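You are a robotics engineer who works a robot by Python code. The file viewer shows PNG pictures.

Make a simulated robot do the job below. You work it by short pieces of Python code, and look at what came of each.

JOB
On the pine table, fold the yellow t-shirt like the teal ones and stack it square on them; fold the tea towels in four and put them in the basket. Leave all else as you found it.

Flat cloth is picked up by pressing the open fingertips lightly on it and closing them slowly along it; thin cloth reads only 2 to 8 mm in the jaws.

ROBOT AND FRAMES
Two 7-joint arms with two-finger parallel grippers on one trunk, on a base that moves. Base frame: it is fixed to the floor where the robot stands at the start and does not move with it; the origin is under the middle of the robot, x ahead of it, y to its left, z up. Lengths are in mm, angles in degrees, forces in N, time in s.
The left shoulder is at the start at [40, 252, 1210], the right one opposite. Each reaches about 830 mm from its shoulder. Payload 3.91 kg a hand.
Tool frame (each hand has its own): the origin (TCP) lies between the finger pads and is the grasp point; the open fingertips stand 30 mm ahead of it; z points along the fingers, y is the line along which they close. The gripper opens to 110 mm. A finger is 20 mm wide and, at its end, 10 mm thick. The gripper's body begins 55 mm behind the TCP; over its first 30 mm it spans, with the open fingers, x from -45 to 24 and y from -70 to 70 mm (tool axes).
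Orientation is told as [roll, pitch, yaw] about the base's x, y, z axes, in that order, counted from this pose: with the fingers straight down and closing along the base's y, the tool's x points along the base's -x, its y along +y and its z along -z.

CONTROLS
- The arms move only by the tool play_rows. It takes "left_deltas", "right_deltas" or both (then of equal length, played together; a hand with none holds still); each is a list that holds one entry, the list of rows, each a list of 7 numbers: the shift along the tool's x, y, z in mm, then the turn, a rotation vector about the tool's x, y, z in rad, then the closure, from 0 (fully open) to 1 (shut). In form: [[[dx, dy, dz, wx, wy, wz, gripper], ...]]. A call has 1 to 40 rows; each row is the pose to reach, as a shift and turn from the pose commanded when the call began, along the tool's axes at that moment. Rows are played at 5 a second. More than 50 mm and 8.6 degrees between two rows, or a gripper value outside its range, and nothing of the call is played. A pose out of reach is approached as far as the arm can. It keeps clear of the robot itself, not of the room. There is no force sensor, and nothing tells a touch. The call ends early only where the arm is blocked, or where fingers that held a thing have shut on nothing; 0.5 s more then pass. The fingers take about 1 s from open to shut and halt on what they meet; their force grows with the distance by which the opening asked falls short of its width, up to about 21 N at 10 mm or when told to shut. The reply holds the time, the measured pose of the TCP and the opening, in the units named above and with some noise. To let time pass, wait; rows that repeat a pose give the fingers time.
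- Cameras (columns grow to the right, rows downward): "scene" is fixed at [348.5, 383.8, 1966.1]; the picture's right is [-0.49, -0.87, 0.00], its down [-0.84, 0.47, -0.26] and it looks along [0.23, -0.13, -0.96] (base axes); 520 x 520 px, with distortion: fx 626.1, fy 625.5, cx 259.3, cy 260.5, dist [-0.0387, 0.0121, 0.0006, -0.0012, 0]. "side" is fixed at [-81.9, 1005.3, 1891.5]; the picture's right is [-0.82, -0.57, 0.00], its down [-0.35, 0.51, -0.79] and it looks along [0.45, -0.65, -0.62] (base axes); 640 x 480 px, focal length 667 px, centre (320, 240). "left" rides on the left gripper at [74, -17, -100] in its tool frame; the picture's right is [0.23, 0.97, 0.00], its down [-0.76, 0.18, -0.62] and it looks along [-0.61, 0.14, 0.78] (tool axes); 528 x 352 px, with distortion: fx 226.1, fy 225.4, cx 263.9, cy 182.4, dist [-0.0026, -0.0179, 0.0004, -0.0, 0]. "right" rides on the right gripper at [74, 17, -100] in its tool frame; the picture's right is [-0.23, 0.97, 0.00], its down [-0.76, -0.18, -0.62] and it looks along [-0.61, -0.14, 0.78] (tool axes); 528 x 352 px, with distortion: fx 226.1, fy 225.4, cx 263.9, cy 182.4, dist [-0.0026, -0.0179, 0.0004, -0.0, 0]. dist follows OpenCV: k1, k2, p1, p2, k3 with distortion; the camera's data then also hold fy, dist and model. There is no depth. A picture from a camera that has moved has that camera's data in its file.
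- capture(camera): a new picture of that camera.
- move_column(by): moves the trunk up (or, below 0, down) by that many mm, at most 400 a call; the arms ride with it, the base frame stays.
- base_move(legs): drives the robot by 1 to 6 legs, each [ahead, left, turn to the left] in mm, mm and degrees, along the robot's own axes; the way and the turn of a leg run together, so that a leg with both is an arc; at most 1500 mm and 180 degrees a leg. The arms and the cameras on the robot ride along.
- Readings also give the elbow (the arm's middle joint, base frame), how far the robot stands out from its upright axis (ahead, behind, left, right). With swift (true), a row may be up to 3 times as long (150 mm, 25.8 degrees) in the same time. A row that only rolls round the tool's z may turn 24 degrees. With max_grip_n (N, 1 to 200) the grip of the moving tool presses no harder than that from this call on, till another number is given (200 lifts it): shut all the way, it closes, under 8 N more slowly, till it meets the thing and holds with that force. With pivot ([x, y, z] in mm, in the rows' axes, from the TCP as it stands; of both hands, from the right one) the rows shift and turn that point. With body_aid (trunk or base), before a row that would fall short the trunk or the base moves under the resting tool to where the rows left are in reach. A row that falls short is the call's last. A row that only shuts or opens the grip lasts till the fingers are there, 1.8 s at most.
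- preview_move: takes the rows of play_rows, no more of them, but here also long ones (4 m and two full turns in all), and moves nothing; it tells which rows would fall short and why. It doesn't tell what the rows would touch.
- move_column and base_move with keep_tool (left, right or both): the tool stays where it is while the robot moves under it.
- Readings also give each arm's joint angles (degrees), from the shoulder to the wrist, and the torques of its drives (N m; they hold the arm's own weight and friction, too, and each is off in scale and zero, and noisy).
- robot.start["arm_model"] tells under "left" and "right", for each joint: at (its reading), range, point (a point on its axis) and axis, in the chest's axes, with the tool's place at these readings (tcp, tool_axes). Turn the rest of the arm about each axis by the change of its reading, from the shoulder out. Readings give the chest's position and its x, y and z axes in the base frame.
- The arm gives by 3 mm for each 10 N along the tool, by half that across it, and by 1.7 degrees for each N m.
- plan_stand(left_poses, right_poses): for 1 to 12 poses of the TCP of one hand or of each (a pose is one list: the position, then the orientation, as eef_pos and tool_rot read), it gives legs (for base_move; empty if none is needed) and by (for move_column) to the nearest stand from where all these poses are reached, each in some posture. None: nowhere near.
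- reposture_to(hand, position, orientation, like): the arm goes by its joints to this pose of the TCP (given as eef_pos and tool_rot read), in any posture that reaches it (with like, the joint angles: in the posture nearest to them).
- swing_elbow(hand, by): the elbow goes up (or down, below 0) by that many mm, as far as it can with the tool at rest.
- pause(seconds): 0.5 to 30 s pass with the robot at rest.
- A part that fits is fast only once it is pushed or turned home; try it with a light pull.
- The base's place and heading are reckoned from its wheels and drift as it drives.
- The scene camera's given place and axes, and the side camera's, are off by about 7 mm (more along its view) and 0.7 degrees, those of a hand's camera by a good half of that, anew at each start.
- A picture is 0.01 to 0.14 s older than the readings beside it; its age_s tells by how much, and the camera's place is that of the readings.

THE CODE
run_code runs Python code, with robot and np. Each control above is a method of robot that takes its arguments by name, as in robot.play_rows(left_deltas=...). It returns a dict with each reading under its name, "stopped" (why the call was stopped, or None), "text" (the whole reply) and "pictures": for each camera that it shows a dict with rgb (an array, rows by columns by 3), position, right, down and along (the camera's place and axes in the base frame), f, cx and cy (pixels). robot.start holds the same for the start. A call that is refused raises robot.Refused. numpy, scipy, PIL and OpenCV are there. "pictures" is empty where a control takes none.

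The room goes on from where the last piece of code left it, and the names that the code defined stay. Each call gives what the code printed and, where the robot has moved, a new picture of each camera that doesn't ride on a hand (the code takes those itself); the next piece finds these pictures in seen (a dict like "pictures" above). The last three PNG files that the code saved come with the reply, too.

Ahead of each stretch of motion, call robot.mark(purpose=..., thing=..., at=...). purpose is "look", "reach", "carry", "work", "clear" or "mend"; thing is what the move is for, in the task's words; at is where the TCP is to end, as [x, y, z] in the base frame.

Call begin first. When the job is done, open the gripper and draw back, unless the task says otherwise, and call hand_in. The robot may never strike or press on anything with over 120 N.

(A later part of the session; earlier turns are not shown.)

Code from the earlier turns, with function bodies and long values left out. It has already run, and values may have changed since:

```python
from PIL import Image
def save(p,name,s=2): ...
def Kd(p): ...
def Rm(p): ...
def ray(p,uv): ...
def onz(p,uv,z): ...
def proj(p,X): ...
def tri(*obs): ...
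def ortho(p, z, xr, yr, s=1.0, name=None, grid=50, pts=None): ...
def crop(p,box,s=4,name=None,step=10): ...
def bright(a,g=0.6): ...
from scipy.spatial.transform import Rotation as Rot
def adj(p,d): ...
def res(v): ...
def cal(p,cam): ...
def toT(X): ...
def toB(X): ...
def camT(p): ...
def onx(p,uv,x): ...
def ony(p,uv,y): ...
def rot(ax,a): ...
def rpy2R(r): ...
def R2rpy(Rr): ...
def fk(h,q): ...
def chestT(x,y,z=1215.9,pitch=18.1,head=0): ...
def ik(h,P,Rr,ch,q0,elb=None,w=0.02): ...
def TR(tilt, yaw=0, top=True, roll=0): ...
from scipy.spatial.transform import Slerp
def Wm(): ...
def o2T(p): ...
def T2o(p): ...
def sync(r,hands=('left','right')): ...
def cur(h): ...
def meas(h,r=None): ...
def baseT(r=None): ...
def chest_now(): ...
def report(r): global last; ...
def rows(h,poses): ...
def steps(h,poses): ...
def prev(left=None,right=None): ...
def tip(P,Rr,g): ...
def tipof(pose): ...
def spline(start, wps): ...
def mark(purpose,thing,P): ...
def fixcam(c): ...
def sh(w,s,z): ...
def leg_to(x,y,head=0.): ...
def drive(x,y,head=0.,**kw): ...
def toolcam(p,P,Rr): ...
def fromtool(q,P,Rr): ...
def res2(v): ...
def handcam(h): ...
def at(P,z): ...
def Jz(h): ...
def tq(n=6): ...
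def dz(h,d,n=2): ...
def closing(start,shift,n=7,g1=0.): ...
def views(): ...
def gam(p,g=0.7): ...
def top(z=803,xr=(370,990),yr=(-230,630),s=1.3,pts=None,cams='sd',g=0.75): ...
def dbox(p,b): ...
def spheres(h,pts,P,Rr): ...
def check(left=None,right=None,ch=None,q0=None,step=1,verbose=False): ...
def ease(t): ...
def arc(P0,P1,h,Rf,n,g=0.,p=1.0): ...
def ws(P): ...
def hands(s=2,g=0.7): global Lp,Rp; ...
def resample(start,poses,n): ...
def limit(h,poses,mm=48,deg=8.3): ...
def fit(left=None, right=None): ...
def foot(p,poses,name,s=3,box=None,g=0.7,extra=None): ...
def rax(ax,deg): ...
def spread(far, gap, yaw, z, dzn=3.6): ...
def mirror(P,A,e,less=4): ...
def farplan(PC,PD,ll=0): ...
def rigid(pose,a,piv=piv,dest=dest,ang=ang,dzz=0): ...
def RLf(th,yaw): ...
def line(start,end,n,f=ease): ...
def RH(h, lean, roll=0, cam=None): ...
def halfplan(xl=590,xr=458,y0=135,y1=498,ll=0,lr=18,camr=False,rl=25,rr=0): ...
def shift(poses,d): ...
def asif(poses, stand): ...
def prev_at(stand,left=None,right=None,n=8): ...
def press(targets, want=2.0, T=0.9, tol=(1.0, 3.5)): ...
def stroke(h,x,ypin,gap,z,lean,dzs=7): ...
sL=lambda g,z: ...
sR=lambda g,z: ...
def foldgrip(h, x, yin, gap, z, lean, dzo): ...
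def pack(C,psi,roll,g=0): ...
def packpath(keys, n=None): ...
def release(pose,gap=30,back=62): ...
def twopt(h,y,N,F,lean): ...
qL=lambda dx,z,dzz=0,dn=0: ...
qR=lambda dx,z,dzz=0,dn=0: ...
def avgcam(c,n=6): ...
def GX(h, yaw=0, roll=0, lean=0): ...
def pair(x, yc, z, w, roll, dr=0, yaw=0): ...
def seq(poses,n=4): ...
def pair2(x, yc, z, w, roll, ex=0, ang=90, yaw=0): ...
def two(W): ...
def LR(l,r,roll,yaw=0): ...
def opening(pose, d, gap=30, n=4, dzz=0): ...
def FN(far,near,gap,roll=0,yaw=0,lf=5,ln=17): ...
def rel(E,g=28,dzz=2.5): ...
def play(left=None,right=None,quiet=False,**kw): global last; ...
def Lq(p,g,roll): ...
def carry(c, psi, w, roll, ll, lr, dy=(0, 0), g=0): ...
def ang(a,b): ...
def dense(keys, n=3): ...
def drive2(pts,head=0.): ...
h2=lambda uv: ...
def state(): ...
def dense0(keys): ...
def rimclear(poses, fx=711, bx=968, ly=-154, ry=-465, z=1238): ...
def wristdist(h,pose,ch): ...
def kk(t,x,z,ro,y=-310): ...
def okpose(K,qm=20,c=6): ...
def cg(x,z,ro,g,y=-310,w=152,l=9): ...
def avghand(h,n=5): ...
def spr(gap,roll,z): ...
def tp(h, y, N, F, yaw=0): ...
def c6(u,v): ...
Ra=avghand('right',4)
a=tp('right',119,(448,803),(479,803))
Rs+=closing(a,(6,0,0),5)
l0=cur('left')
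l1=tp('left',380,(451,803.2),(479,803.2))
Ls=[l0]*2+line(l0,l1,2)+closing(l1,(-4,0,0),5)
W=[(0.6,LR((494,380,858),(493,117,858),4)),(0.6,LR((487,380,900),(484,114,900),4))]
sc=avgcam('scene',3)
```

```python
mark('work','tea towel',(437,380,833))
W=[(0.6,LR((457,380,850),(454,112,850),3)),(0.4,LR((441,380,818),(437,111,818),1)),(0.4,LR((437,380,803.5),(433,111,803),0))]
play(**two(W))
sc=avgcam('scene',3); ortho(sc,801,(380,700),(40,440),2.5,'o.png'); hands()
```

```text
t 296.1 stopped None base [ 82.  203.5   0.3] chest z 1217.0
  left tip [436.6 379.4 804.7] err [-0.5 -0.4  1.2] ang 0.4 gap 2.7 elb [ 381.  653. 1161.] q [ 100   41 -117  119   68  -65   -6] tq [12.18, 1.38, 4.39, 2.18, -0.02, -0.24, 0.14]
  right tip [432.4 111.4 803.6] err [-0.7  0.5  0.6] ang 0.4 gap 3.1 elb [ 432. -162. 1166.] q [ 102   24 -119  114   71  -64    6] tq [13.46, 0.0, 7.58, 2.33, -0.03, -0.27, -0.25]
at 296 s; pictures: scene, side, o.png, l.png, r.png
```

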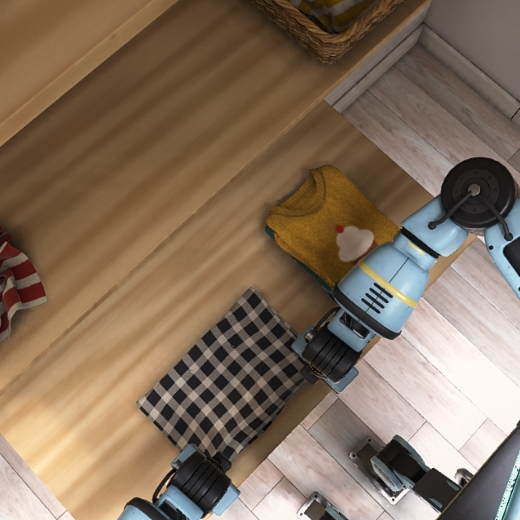

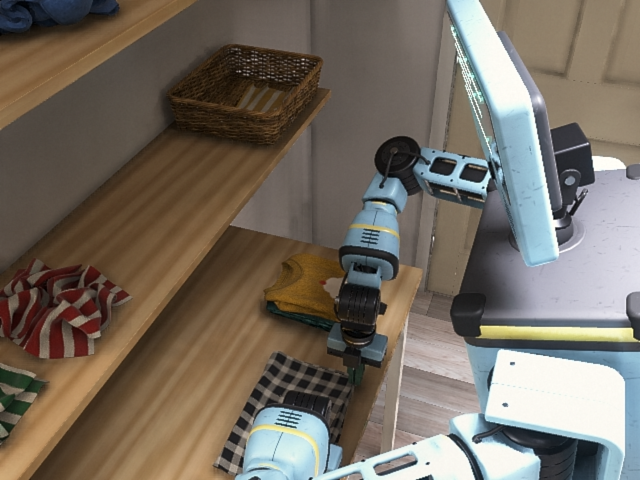

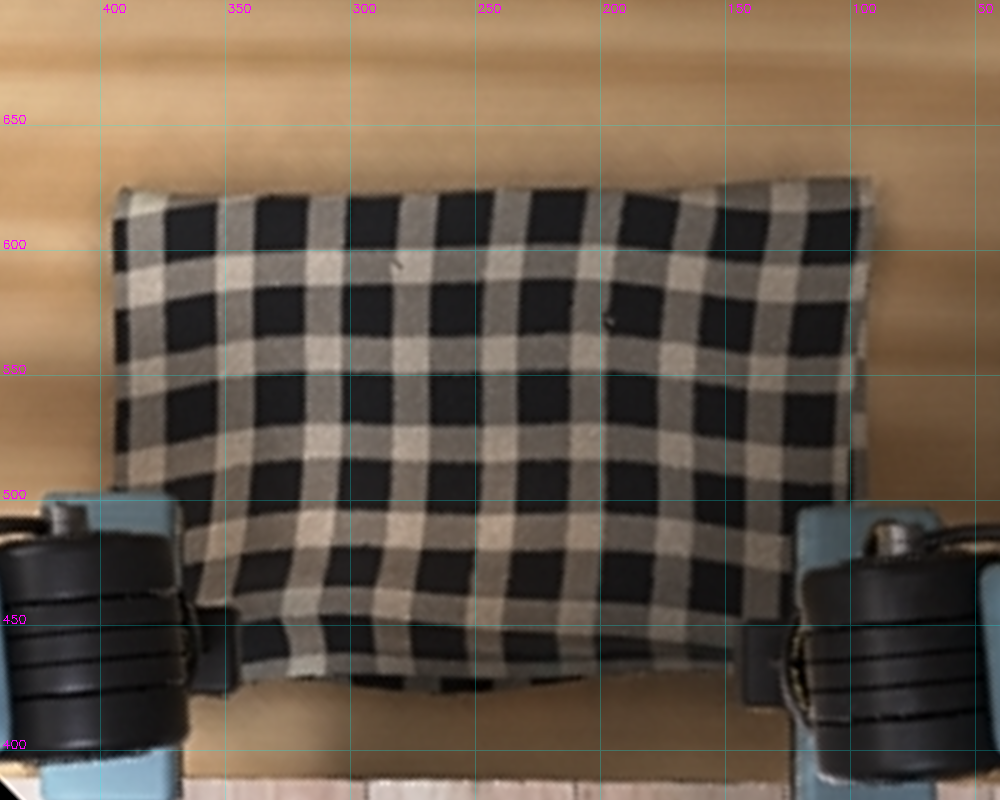

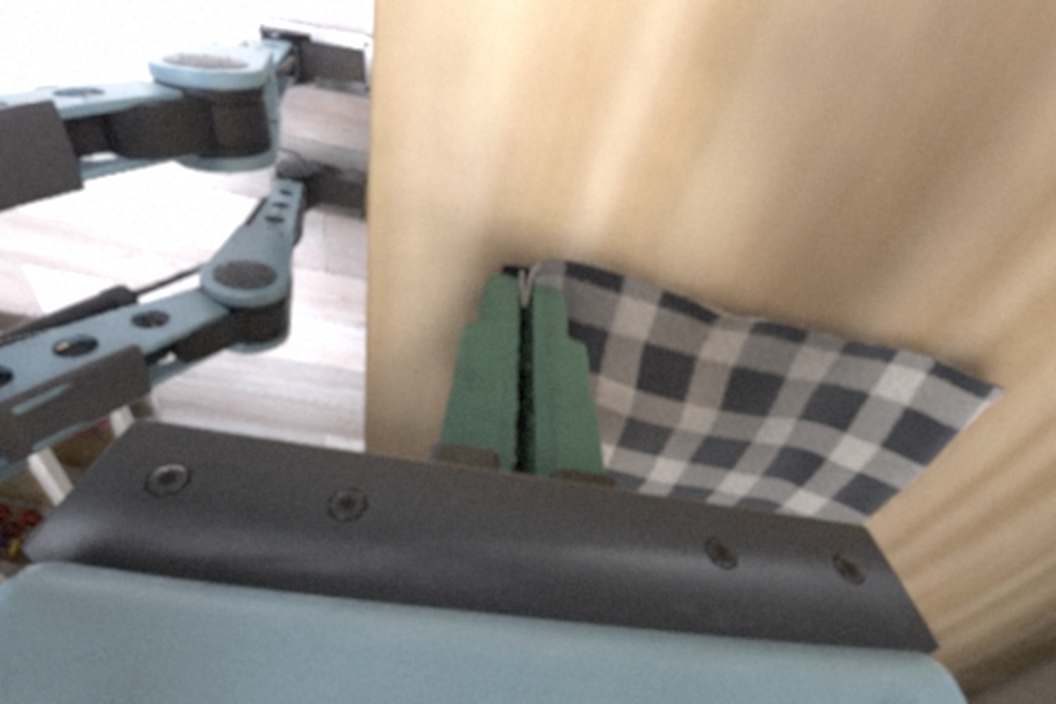

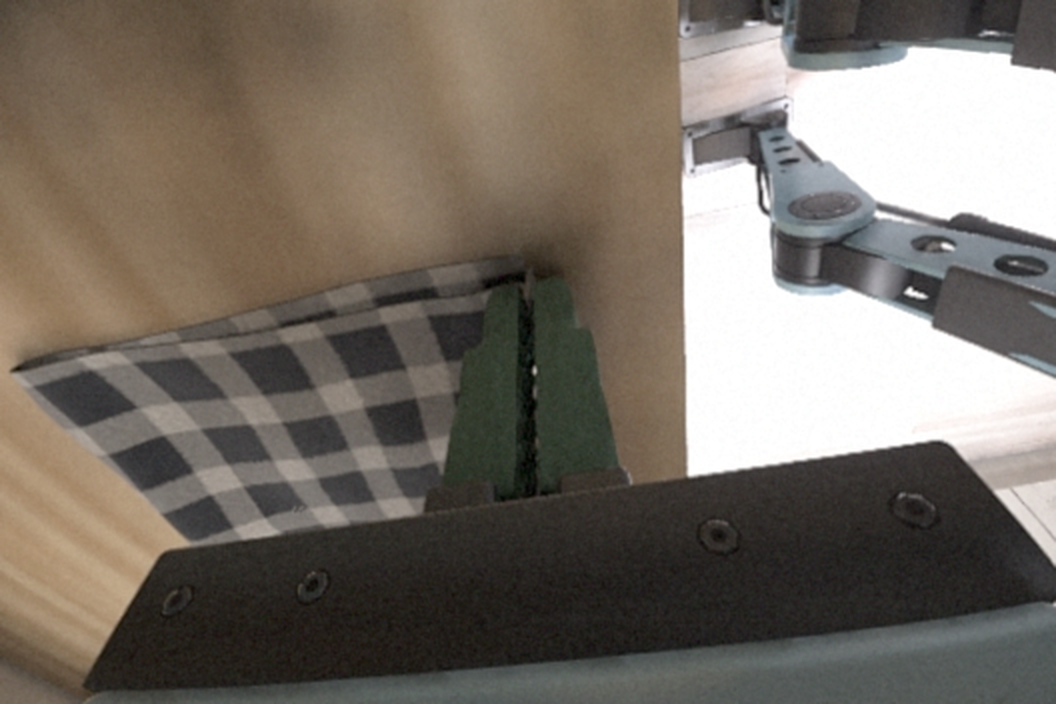

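```python
mark('clear','tea towel',(425,380,875))
Lo=opening(cur('left'),(-1,0,0),28,4); Ro=opening(cur('right'),(-1,0,0),28,4)
Lo+=line(Lo[-1],tip(tipof(Lo[-1])+[0,4,45],Lo[-1][1],32),3); Ro+=line(Ro[-1],tip(tipof(Ro[-1])+[0,0,45],Ro[-1][1],32),3)
play(left=Lo,right=Ro)
sc=avgcam('scene',3); ortho(sc,801,(380,700),(40,440),2.5,'o.png'); hands()
```

```text
t 298.0 stopped None base [ 82.  203.5   0.3] chest z 1216.2
  left tip [422.7 384.1 848.9] err [-1.2  0.2  0.4] ang 0.3 gap 30.6 elb [ 373.  667. 1182.] q [ 105   44 -115  126   71  -70   -4] tq [13.27, -0.15, 5.93, 1.82, 0.05, -0.01, 0.12]
  right tip [419.5 111.3 847.9] err [-0.5  0.3 -0.1] ang 0.2 gap 30.9 elb [ 431. -171. 1193.] q [ 107   26 -117  121   75  -67    8] tq [13.85, -0.23, 8.39, 2.06, 0.1, -0.22, -0.33]
at 298 s; pictures: scene, side, o.png, l.png, r.png
```

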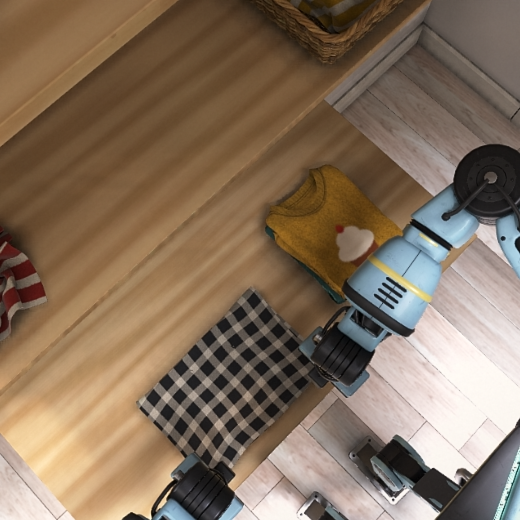

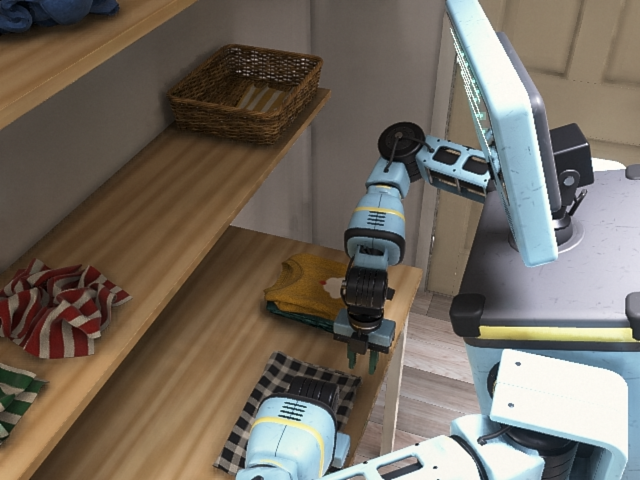

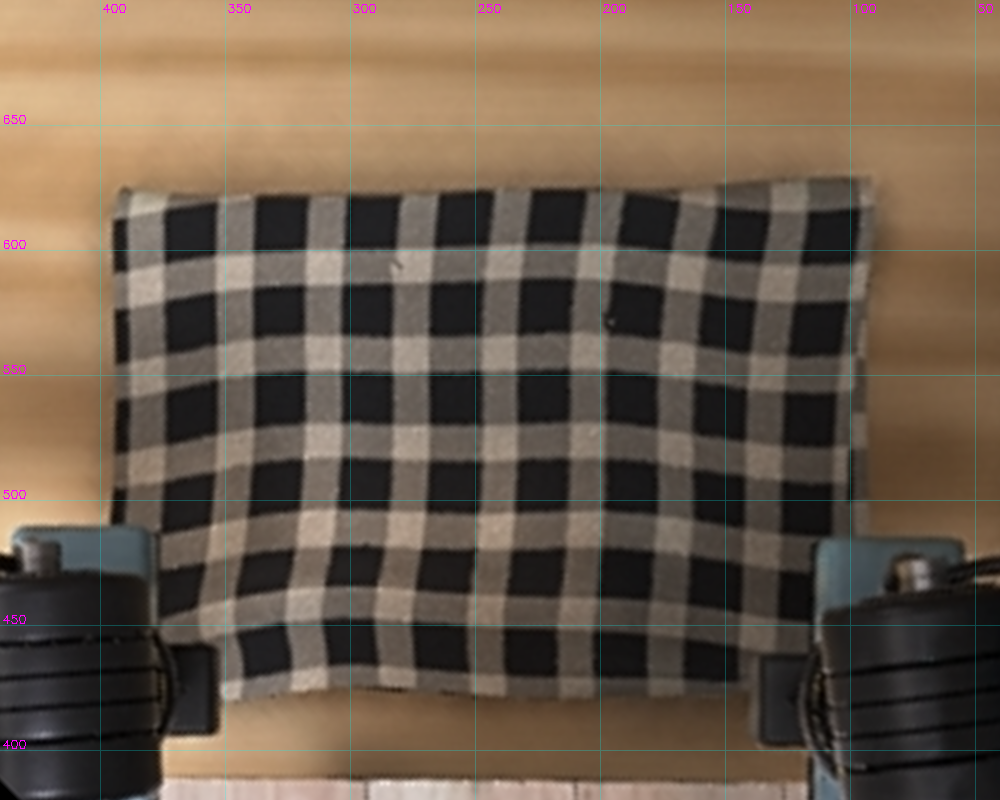

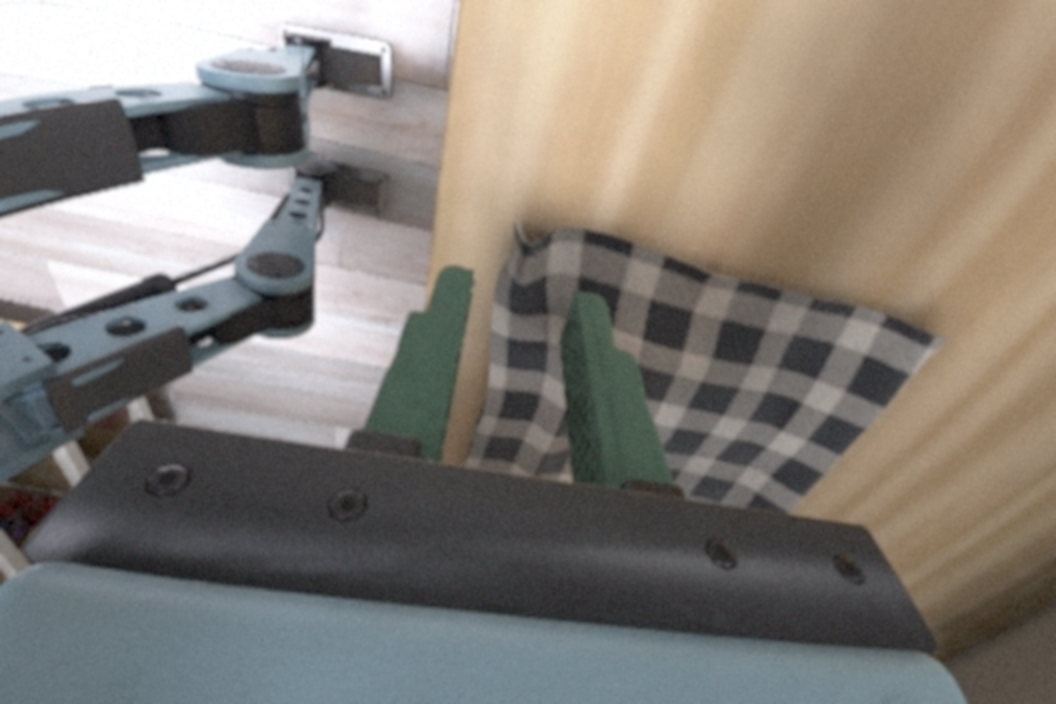

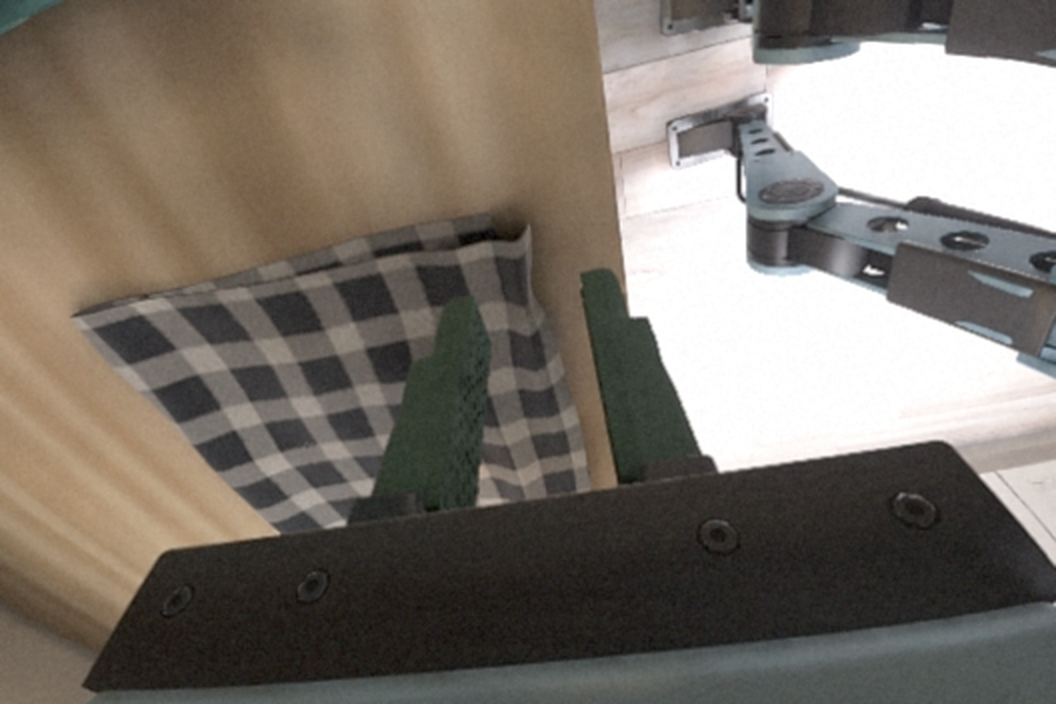

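```python
La=avghand('left',4); ortho(gam(La,0.7),801,(400,650),(320,420),5,'l.png',grid=10)
Ra=avghand('right',4); ortho(gam(Ra,0.6),801,(400,650),(70,170),5,'r.png',grid=10)
Image.fromarray(np.hstack([np.array(Image.open('l.png')),np.array(Image.open('r.png'))])).save('o.png')
pre=FN((603,381,828),(453,379,828),(34,38),3,0,4,10)
mid=(tip((540,400,872),Slerp([0,1],Rot.from_matrix([cur('left')[1],pre[0][1]]))(0.6).as_matrix(),34),tip((432,235,880),Slerp([0,1],Rot.from_matrix([cur('right')[1],pre[1][1]]))(0.5).as_matrix(),36))
app=two([(1.4,mid),(1.4,pre)])
o=check(**app); print(len(app['left']))
grip=FN((603,366,798),(453,362,797.5),0,3,0,4,10)
apex=FN((602,238,922),(453,236,922),0,-8,0,7,18)
end=FN((602,110,809),(452,112,809),0,-10,0,7,18)
pathL=app['left']+seq([pre[0],grip[0],apex[0],end[0]],6)[1:]; pathR=app['right']+seq([pre[1],grip[1],apex[1],end[1]],6)[1:]
check(pathL,pathR); prev(pathL,pathR)
```

```text
left ikerr 0.0 {'shelf': (84, 'wrist', 17), 'upper': (410, 'fore', 10), 'wall': (279, 'cam', 17), 'table': (102, 'body', 17), 'basket': (506, 'body', 17)} qmin [ 105.   32. -115.   88.   72.  -70. -122.] qmax [ 110.   44. -114.  125.   86.  -60.   -7.]
right ikerr 0.0 {'shelf': (187, 'fore', 8), 'upper': (390, 'fore', 5), 'wall': (469, 'fore', 8), 'table': (102, 'body', 17), 'basket': (195, 'fore', 5)} qmin [  94.  -20. -116.   72.   71.  -79.   10.] qmax [ 107.   26. -106.  121.   76.  -68.   97.]
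arm-arm (29, 'fore', 'wrist', 17)
18
left ikerr 0.0 {'shelf': (42, 'cam', 29), 'upper': (355, 'fore', 29), 'wall': (279, 'cam', 23), 'table': (72, 'body', 23), 'basket': (228, 'wrist', 35)} qmin [  95.  -22. -115.   38.   72.  -77. -122.] qmax [ 113.   44. -110.  125.   89.  -58.   -7.]
right ikerr 0.0 {'shelf': (187, 'fore', 8), 'upper': (389, 'fore', 29), 'wall': (469, 'fore', 8), 'table': (72, 'body', 23), 'basket': (195, 'fore', 5)} qmin [  91.  -20. -117.   72.   39.  -79.   10.] qmax [ 107.   33. -103.  125.   76.  -65.  113.]
arm-arm (29, 'fore', 'wrist', 17)
left rows 36 max step [30.4  8. ]
right rows 36 max step [30.1  6.6]
left hand would fall short: row 36 (row 36: the arm would meet the robot's body; short by 13.0 mm and 0.0 degrees; the last pose is in reach with the trunk moved by -50.0 mm; with body_aid the robot looks for a place from which the rows are in reach)
at 298 s; pictures: scene, side, l.png, r.png, o.png
```

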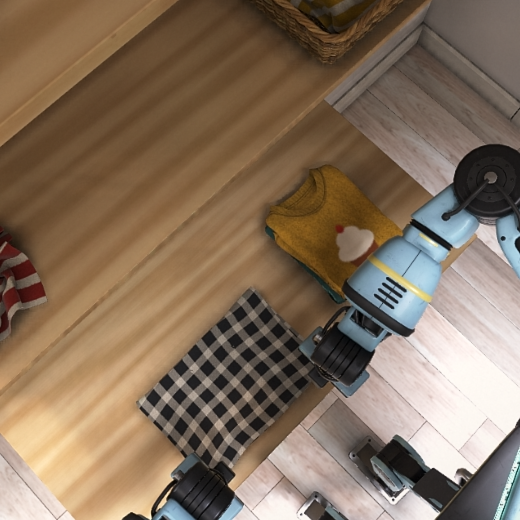

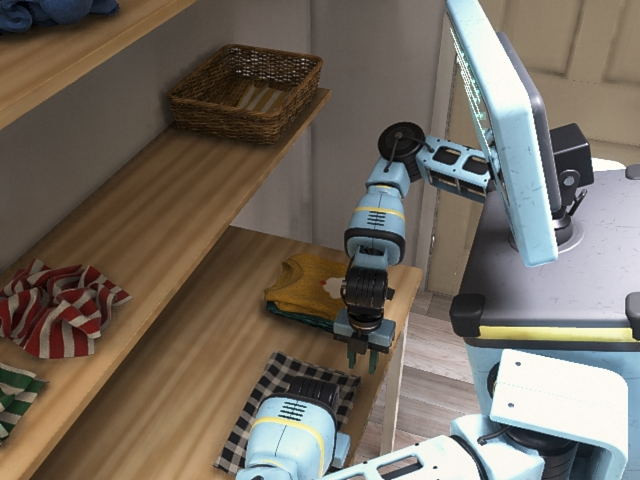

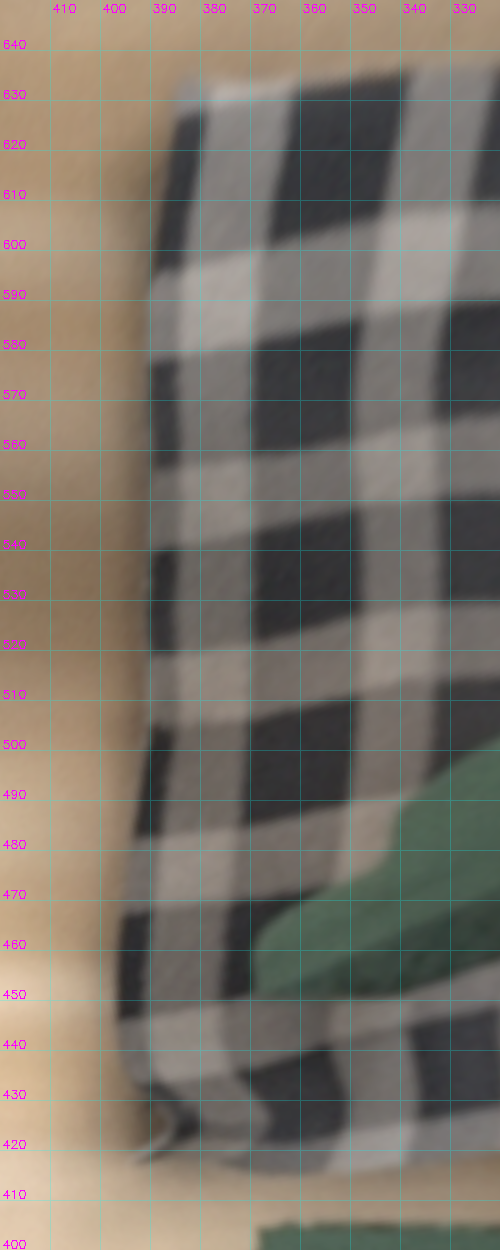

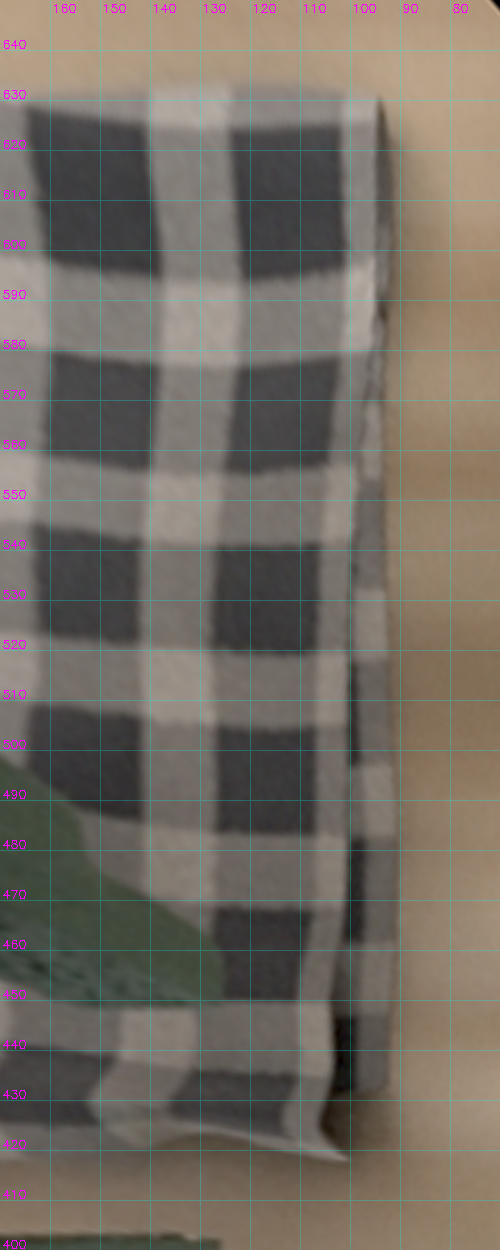

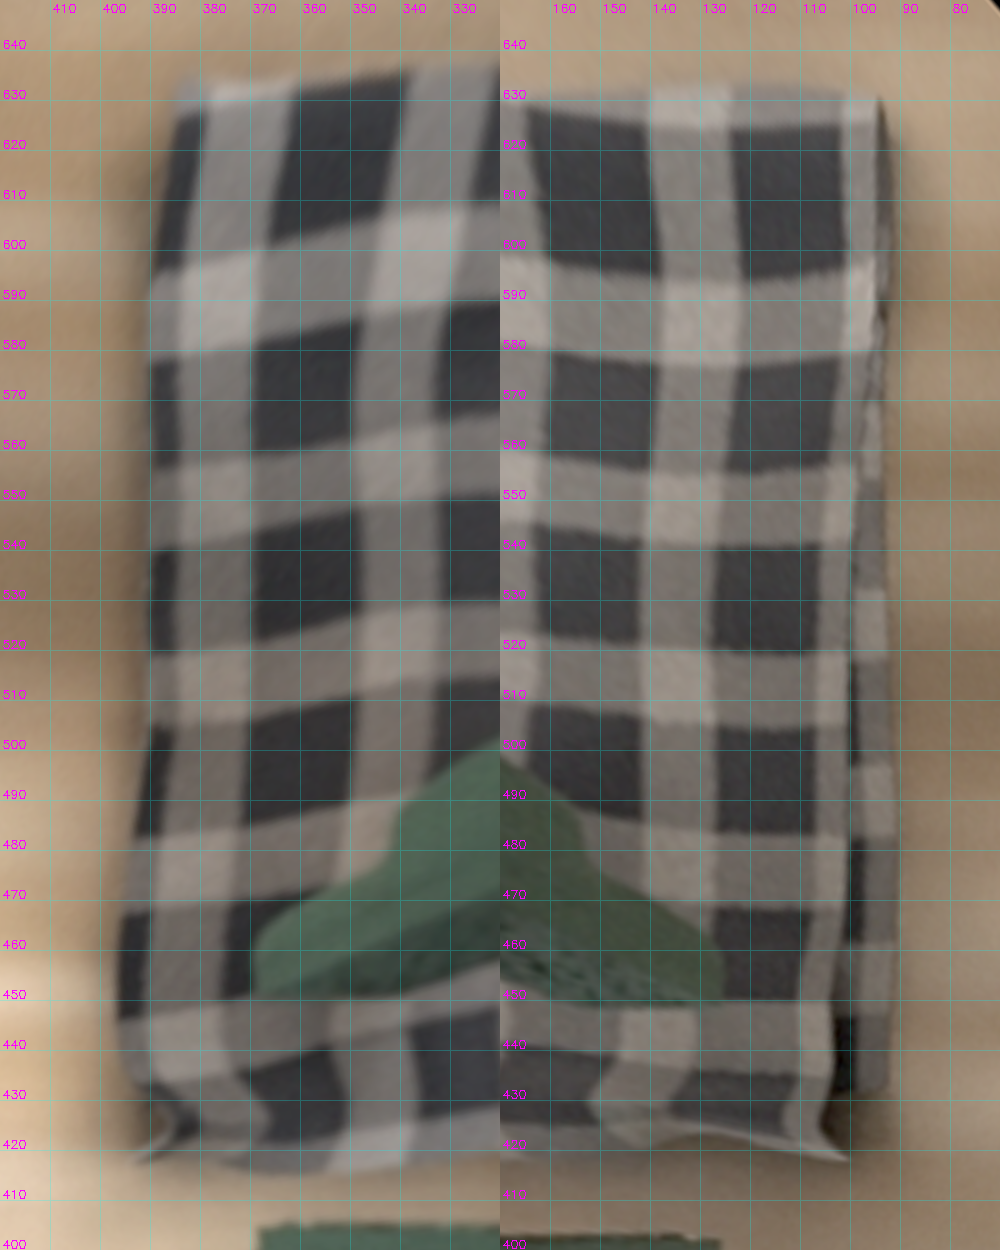

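```python
for ro,lf,xx in((-6,7,602),(-3,7,602),(0,7,602),(-6,10,602),(-6,7,595)):
    end=FN((xx,110,809),(452,112,809),0,ro,0,lf,lf+11)
    apex=FN((xx,238,922),(453,236,922),0,-8,0,7,18)
    pathL=app['left']+seq([pre[0],grip[0],apex[0],end[0]],6)[1:]; pathR=app['right']+seq([pre[1],grip[1],apex[1],end[1]],6)[1:]
    print(ro,lf,xx); prev(pathL,pathR)
```

```text
-6 7 602
left rows 36 max step [30.4  8. ]
right rows 36 max step [30.1  6.6]
every row is in reach
-3 7 602
left rows 36 max step [30.4  8. ]
right rows 36 max step [30.1  6.6]
every row is in reach
0 7 602
left rows 36 max step [30.4  8. ]
right rows 36 max step [30.1  6.6]
every row is in reach
-6 10 602
left rows 36 max step [30.4  8. ]
right rows 36 max step [30.1  6.6]
every row is in reach
-6 7 595
left rows 36 max step [30.4  8. ]
right rows 36 max step [30.1  6.6]
every row is in reach
at 298 s; pictures: scene, side
```

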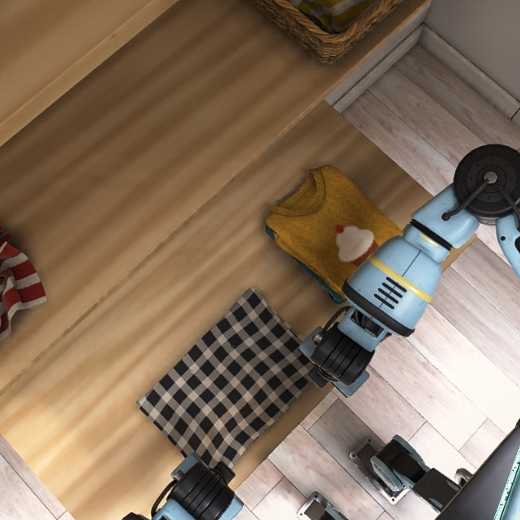

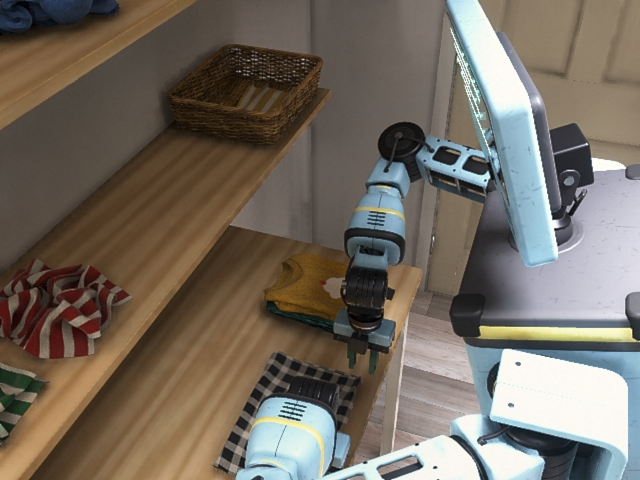

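```python
mark('reach','tea towel',(603,380,830))
pre=FN((603,380,822),(455,380,822),(34,38),3,0,4,10)
app=two([(1.4,mid),(1.4,pre)])
play(**app)
hands()
```

```text
t 302.0 stopped None base [ 81.9 203.5   0.3] chest z 1217.4
  left tip [600.5 380.6 823.7] err [-2.6  0.5  1.7] ang 1.0 gap 33.7 elb [ 412.  608. 1181.] q [ 104   32 -114   88   85  -59 -120] tq [18.49, 0.64, 6.61, 0.4, -0.15, 0.18, 0.16]
  right tip [452.9 372.1 827. ] err [-2. -8.  5.] ang 2.9 gap 37.1 elb [ 413.   86. 1126.] q [  93  -18 -106   73   70  -79   94] tq [13.28, -2.61, 8.51, 2.22, -0.22, -0.12, -0.27]
SHORT ["right hand out of reach, approached as far as the arm can: row 17 (row 17: the arm would meet the robot's body; short by 5.0 mm and 1.0 degrees)"]
at 302 s; pictures: scene, side, l.png, r.png
```

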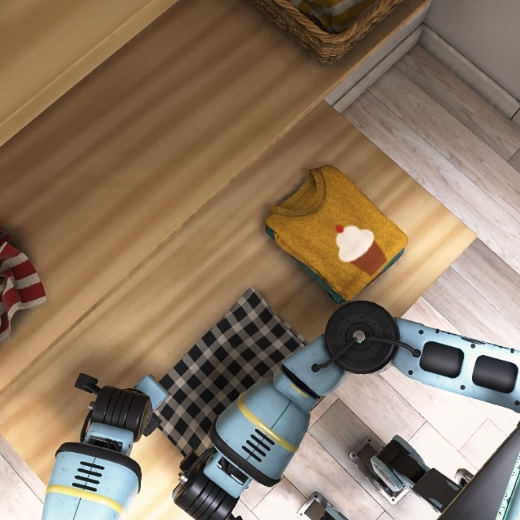

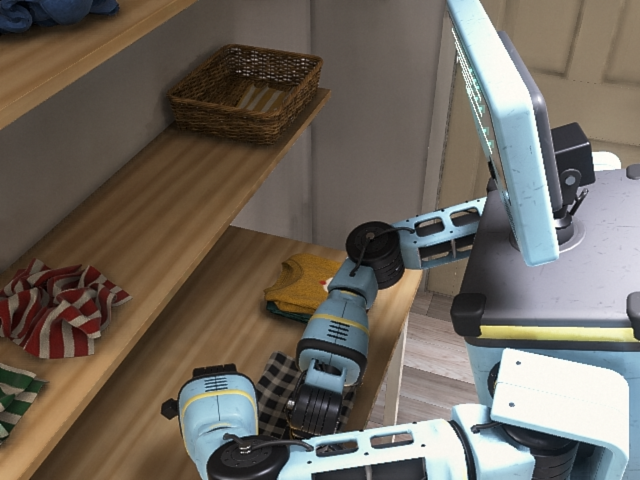

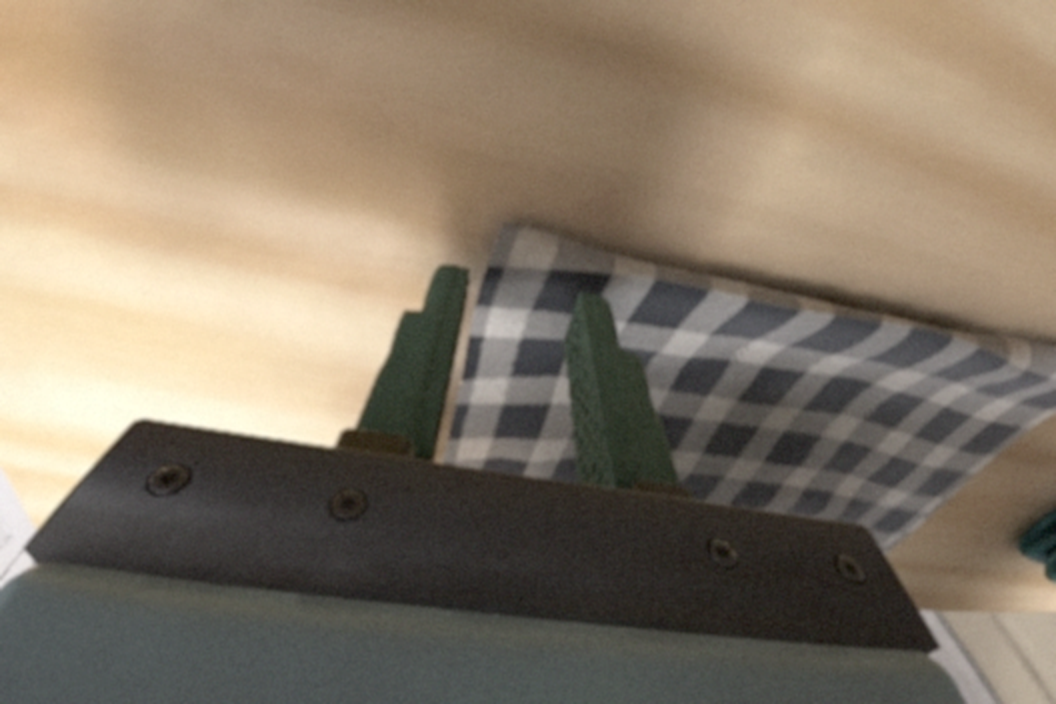

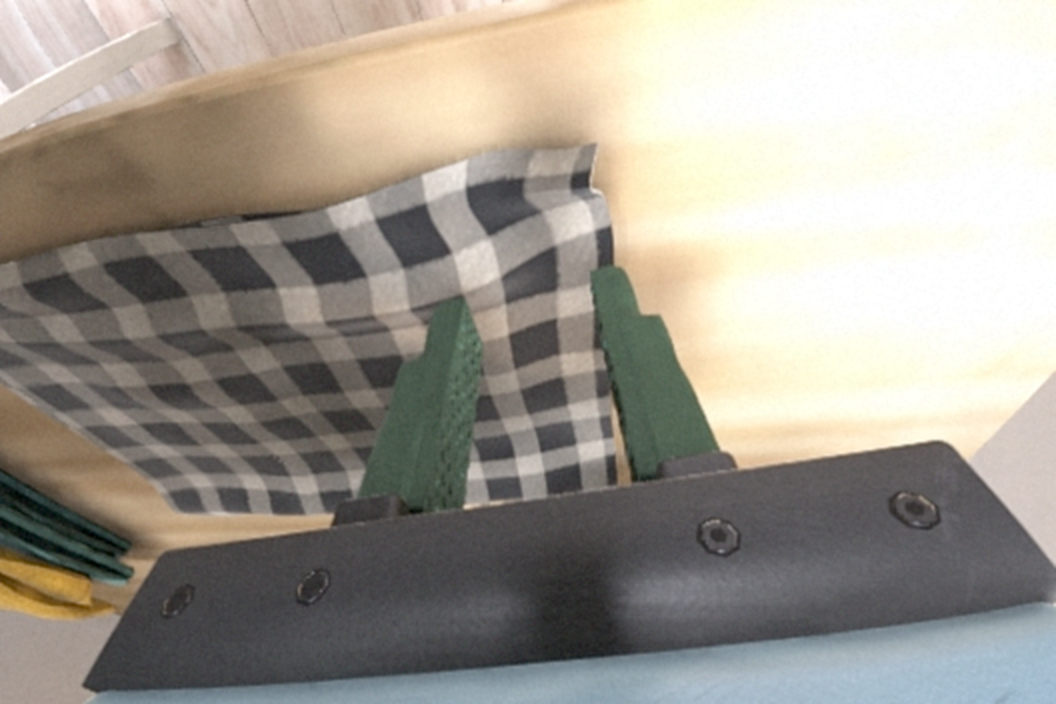

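```python
def pv(left=None,right=None):
    P={h:p for h,p in(('left',left),('right',right)) if p is not None}
    n=max(len(p) for p in P.values())
    for h in P: P[h]=list(P[h])+[P[h][-1]]*(n-len(P[h]))
    k=int(np.ceil(n/40)); idx=list(range(n-1,-1,-k))[::-1]
    return robot.preview_move(**{h+'_deltas':rows(h,[P[h][i] for i in idx]) for h in P})['text'][:330]
for ro,ln,xx in((3,10,455),(2,10,455),(1,10,455),(0,10,455),(3,7,455),(3,4,455),(3,13,455),(3,10,465),(2,7,458)):
    g=FN((603,380,798),(xx,380,797.5),(34,38),ro,0,4,ln)
    print(ro,ln,xx,pv(right=line(cur('right'),g[1],5)+[g[1]]*2))
Ra=avghand('right',4); ortho(gam(Ra,0.7),801,(400,520),(330,430),8,'r.png',grid=10);
La=avghand('left',4); ortho(gam(La,0.7),801,(540,660),(330,430),8,'l.png',grid=10);
```

```text
3 10 455 right hand would fall short: row 4, 5, 6, 7 (row 4: the arm would meet the robot's body; short by 5.0 mm and 0.0 degrees; the last pose is in reach with the trunk moved by -50.0 mm; with body_aid the robot looks for a place from which the rows are in reach)
2 10 455 every row is in reach
1 10 455 every row is in reach
0 10 455 every row is in reach
3 7 455 right hand would fall short: row 4, 5, 6, 7 (row 4: the arm would meet the robot's body; short by 7.0 mm and 1.0 degrees; the last pose is in reach with the trunk moved by -50.0 mm; with body_aid the robot looks for a place from which the rows are in reach)
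3 4 455 right hand would fall short: row 4, 5, 6, 7 (row 4: the arm would meet the robot's body; short by 8.0 mm and 2.0 degrees; the last pose is in reach with the trunk moved by -50.0 mm; with body_aid the robot looks for a place from which the rows are in reach)
3 13 455 right hand would fall short: row 5, 6, 7 (row 5: the arm would meet the robot's body; short by 6.0 mm and 1.0 degrees; the last pose is in reach with the trunk moved by -50.0 mm; with body_aid the robot looks for a place from which the rows are in reach)
3 10 465 right hand would fall short: row 4, 5, 6, 7 (row 4: the arm would meet the robot's body; short by 7.0 mm and 1.0 degrees; the last pose is in reach with the trunk moved by -50.0 mm; with body_aid the robot looks for a place from which the rows are in reach)
2 7 458 right hand would fall short: row 5 (row 5: the arm would meet the robot's body; short by 3.0 mm and 0.0 degrees; the last pose is in reach with the trunk moved by -50.0 mm; with body_aid the robot looks for a place from which the rows are in reach)
at 302 s; pictures: scene, side, r.png, l.png
```

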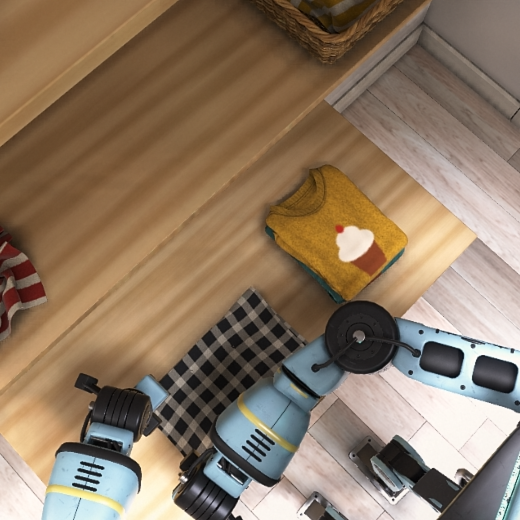

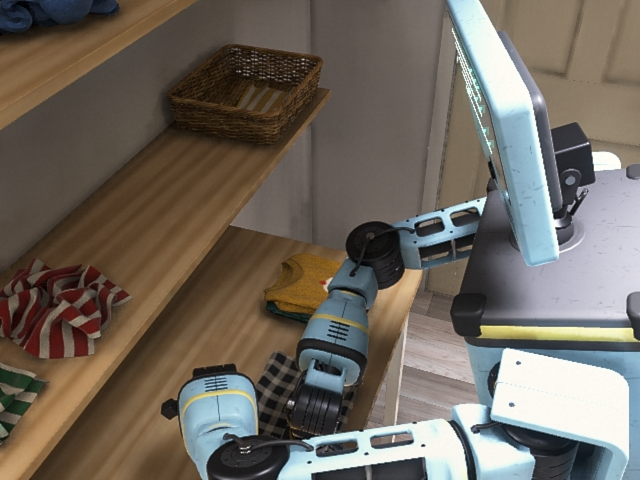

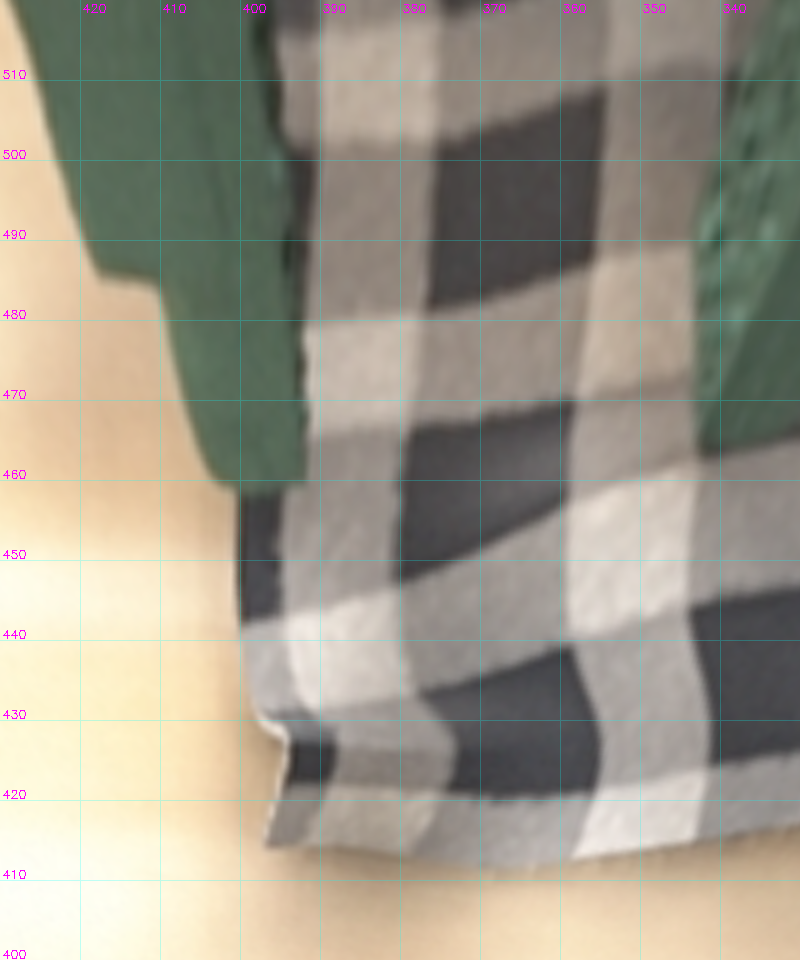

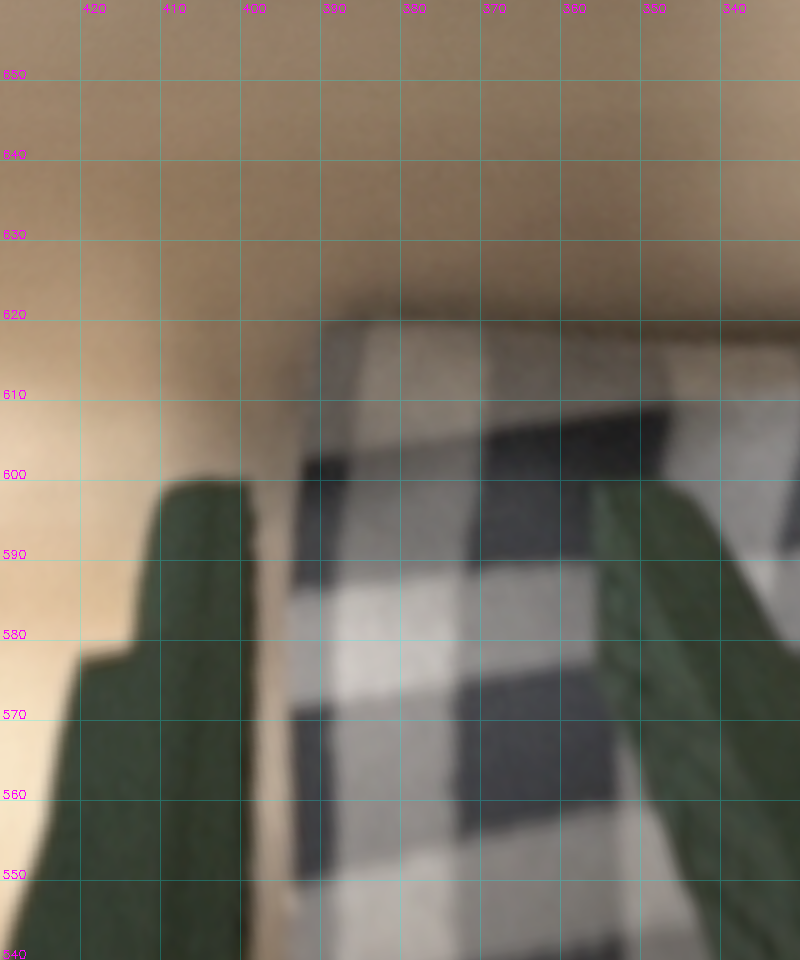

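```python
for ro,ln,xx,yy in((1.5,10,453,382.5),(1.5,10,453,386),(1.5,10,453,389),(1,10,453,386),(1,10,453,389),(0.5,10,453,390)):
    g=FN((603,380,798),(xx,yy,797.5),(34,40),ro,0,4,ln)
    print(ro,ln,xx,yy,pv(right=line(cur('right'),g[1],5)+[g[1]]*2)[:140])
```

```text
1.5 10 453 382.5 every row is in reach
1.5 10 453 386 right hand would fall short: row 4, 5, 6, 7 (row 4: the arm would meet the robot's body; short by 5.0 mm and 1.0 degrees; the last pose is i
1.5 10 453 389 right hand would fall short: row 4, 5, 6, 7 (row 4: the arm would meet the robot's body; short by 11.0 mm and 1.0 degrees; no clear posture 
1 10 453 386 right hand would fall short: row 5, 6, 7 (row 5: the arm would meet the robot's body; short by 4.0 mm and 0.0 degrees; the last pose is in r
1 10 453 389 right hand would fall short: row 4, 5, 6, 7 (row 4: the arm would meet the robot's body; short by 7.0 mm and 1.0 degrees; no clear posture r
0.5 10 453 390 right hand would fall short: row 4, 5, 6, 7 (row 4: the arm would meet the robot's body; short by 5.0 mm and 1.0 degrees; no clear posture r
at 302 s; pictures: scene, side
```

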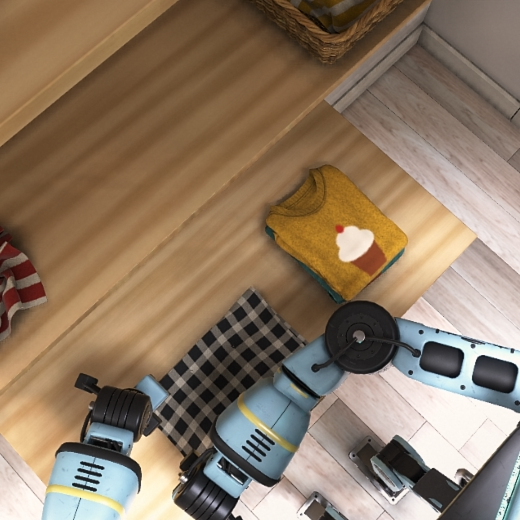

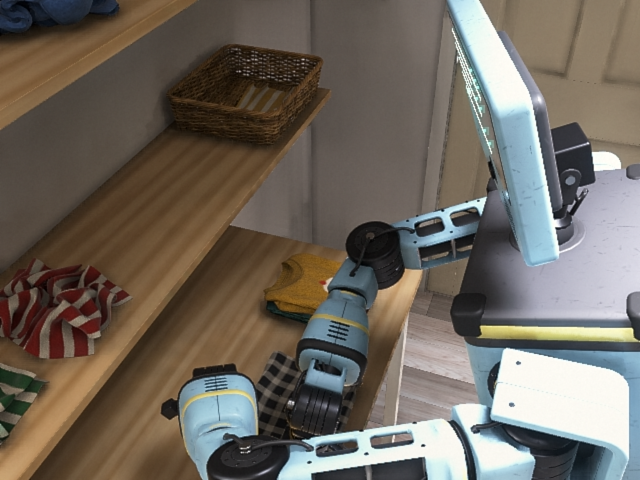

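```python
mark('reach','tea towel',(453,382,828))
drive2([(82,214)],0.3)
g=FN((601,379.5,797.7),(453,382.5,797.7),(34,40),2.5,0,4,10)
print(pv(line(cur('left'),g[0],5),line(cur('right'),g[1],5)))
end=FN((600,110,809),(452,112,809),0,-3,0,7,18)
print(pv(seq([cur('left'),apex[0],end[0]],6),seq([cur('right'),apex[1],end[1]],6)))
Ra=avghand('right',4); ortho(gam(Ra,0.7),801,(400,520),(330,430),8,'r.png',grid=10);
La=avghand('left',4); ortho(gam(La,0.7),801,(540,660),(330,430),8,'l.png',grid=10);
```

```text
[[ 0.2 10.5 -0. ]]
t 303.2 stopped None base [7.460e+01 2.122e+02 2.000e-01] chest z 1217.5
  left tip [600.6 391.1 823.8] err [0. 0. 0.] ang 0.0 gap 33.7 elb [ 412.  618. 1181.] q [ 104   32 -114   88   85  -59 -120] tq [17.96, 0.37, 6.79, 0.16, -0.06, 0.13, 0.09]
  right tip [453.  382.7 826.9] err [0. 0. 0.] ang 0.0 gap 37.1 elb [ 413.   96. 1126.] q [  93  -18 -106   73   70  -79   94] tq [13.49, -3.23, 8.61, 1.78, -0.11, -0.27, -0.3]
every row is in reach
every row is in reach
at 303 s; pictures: scene, side, r.png, l.png
```

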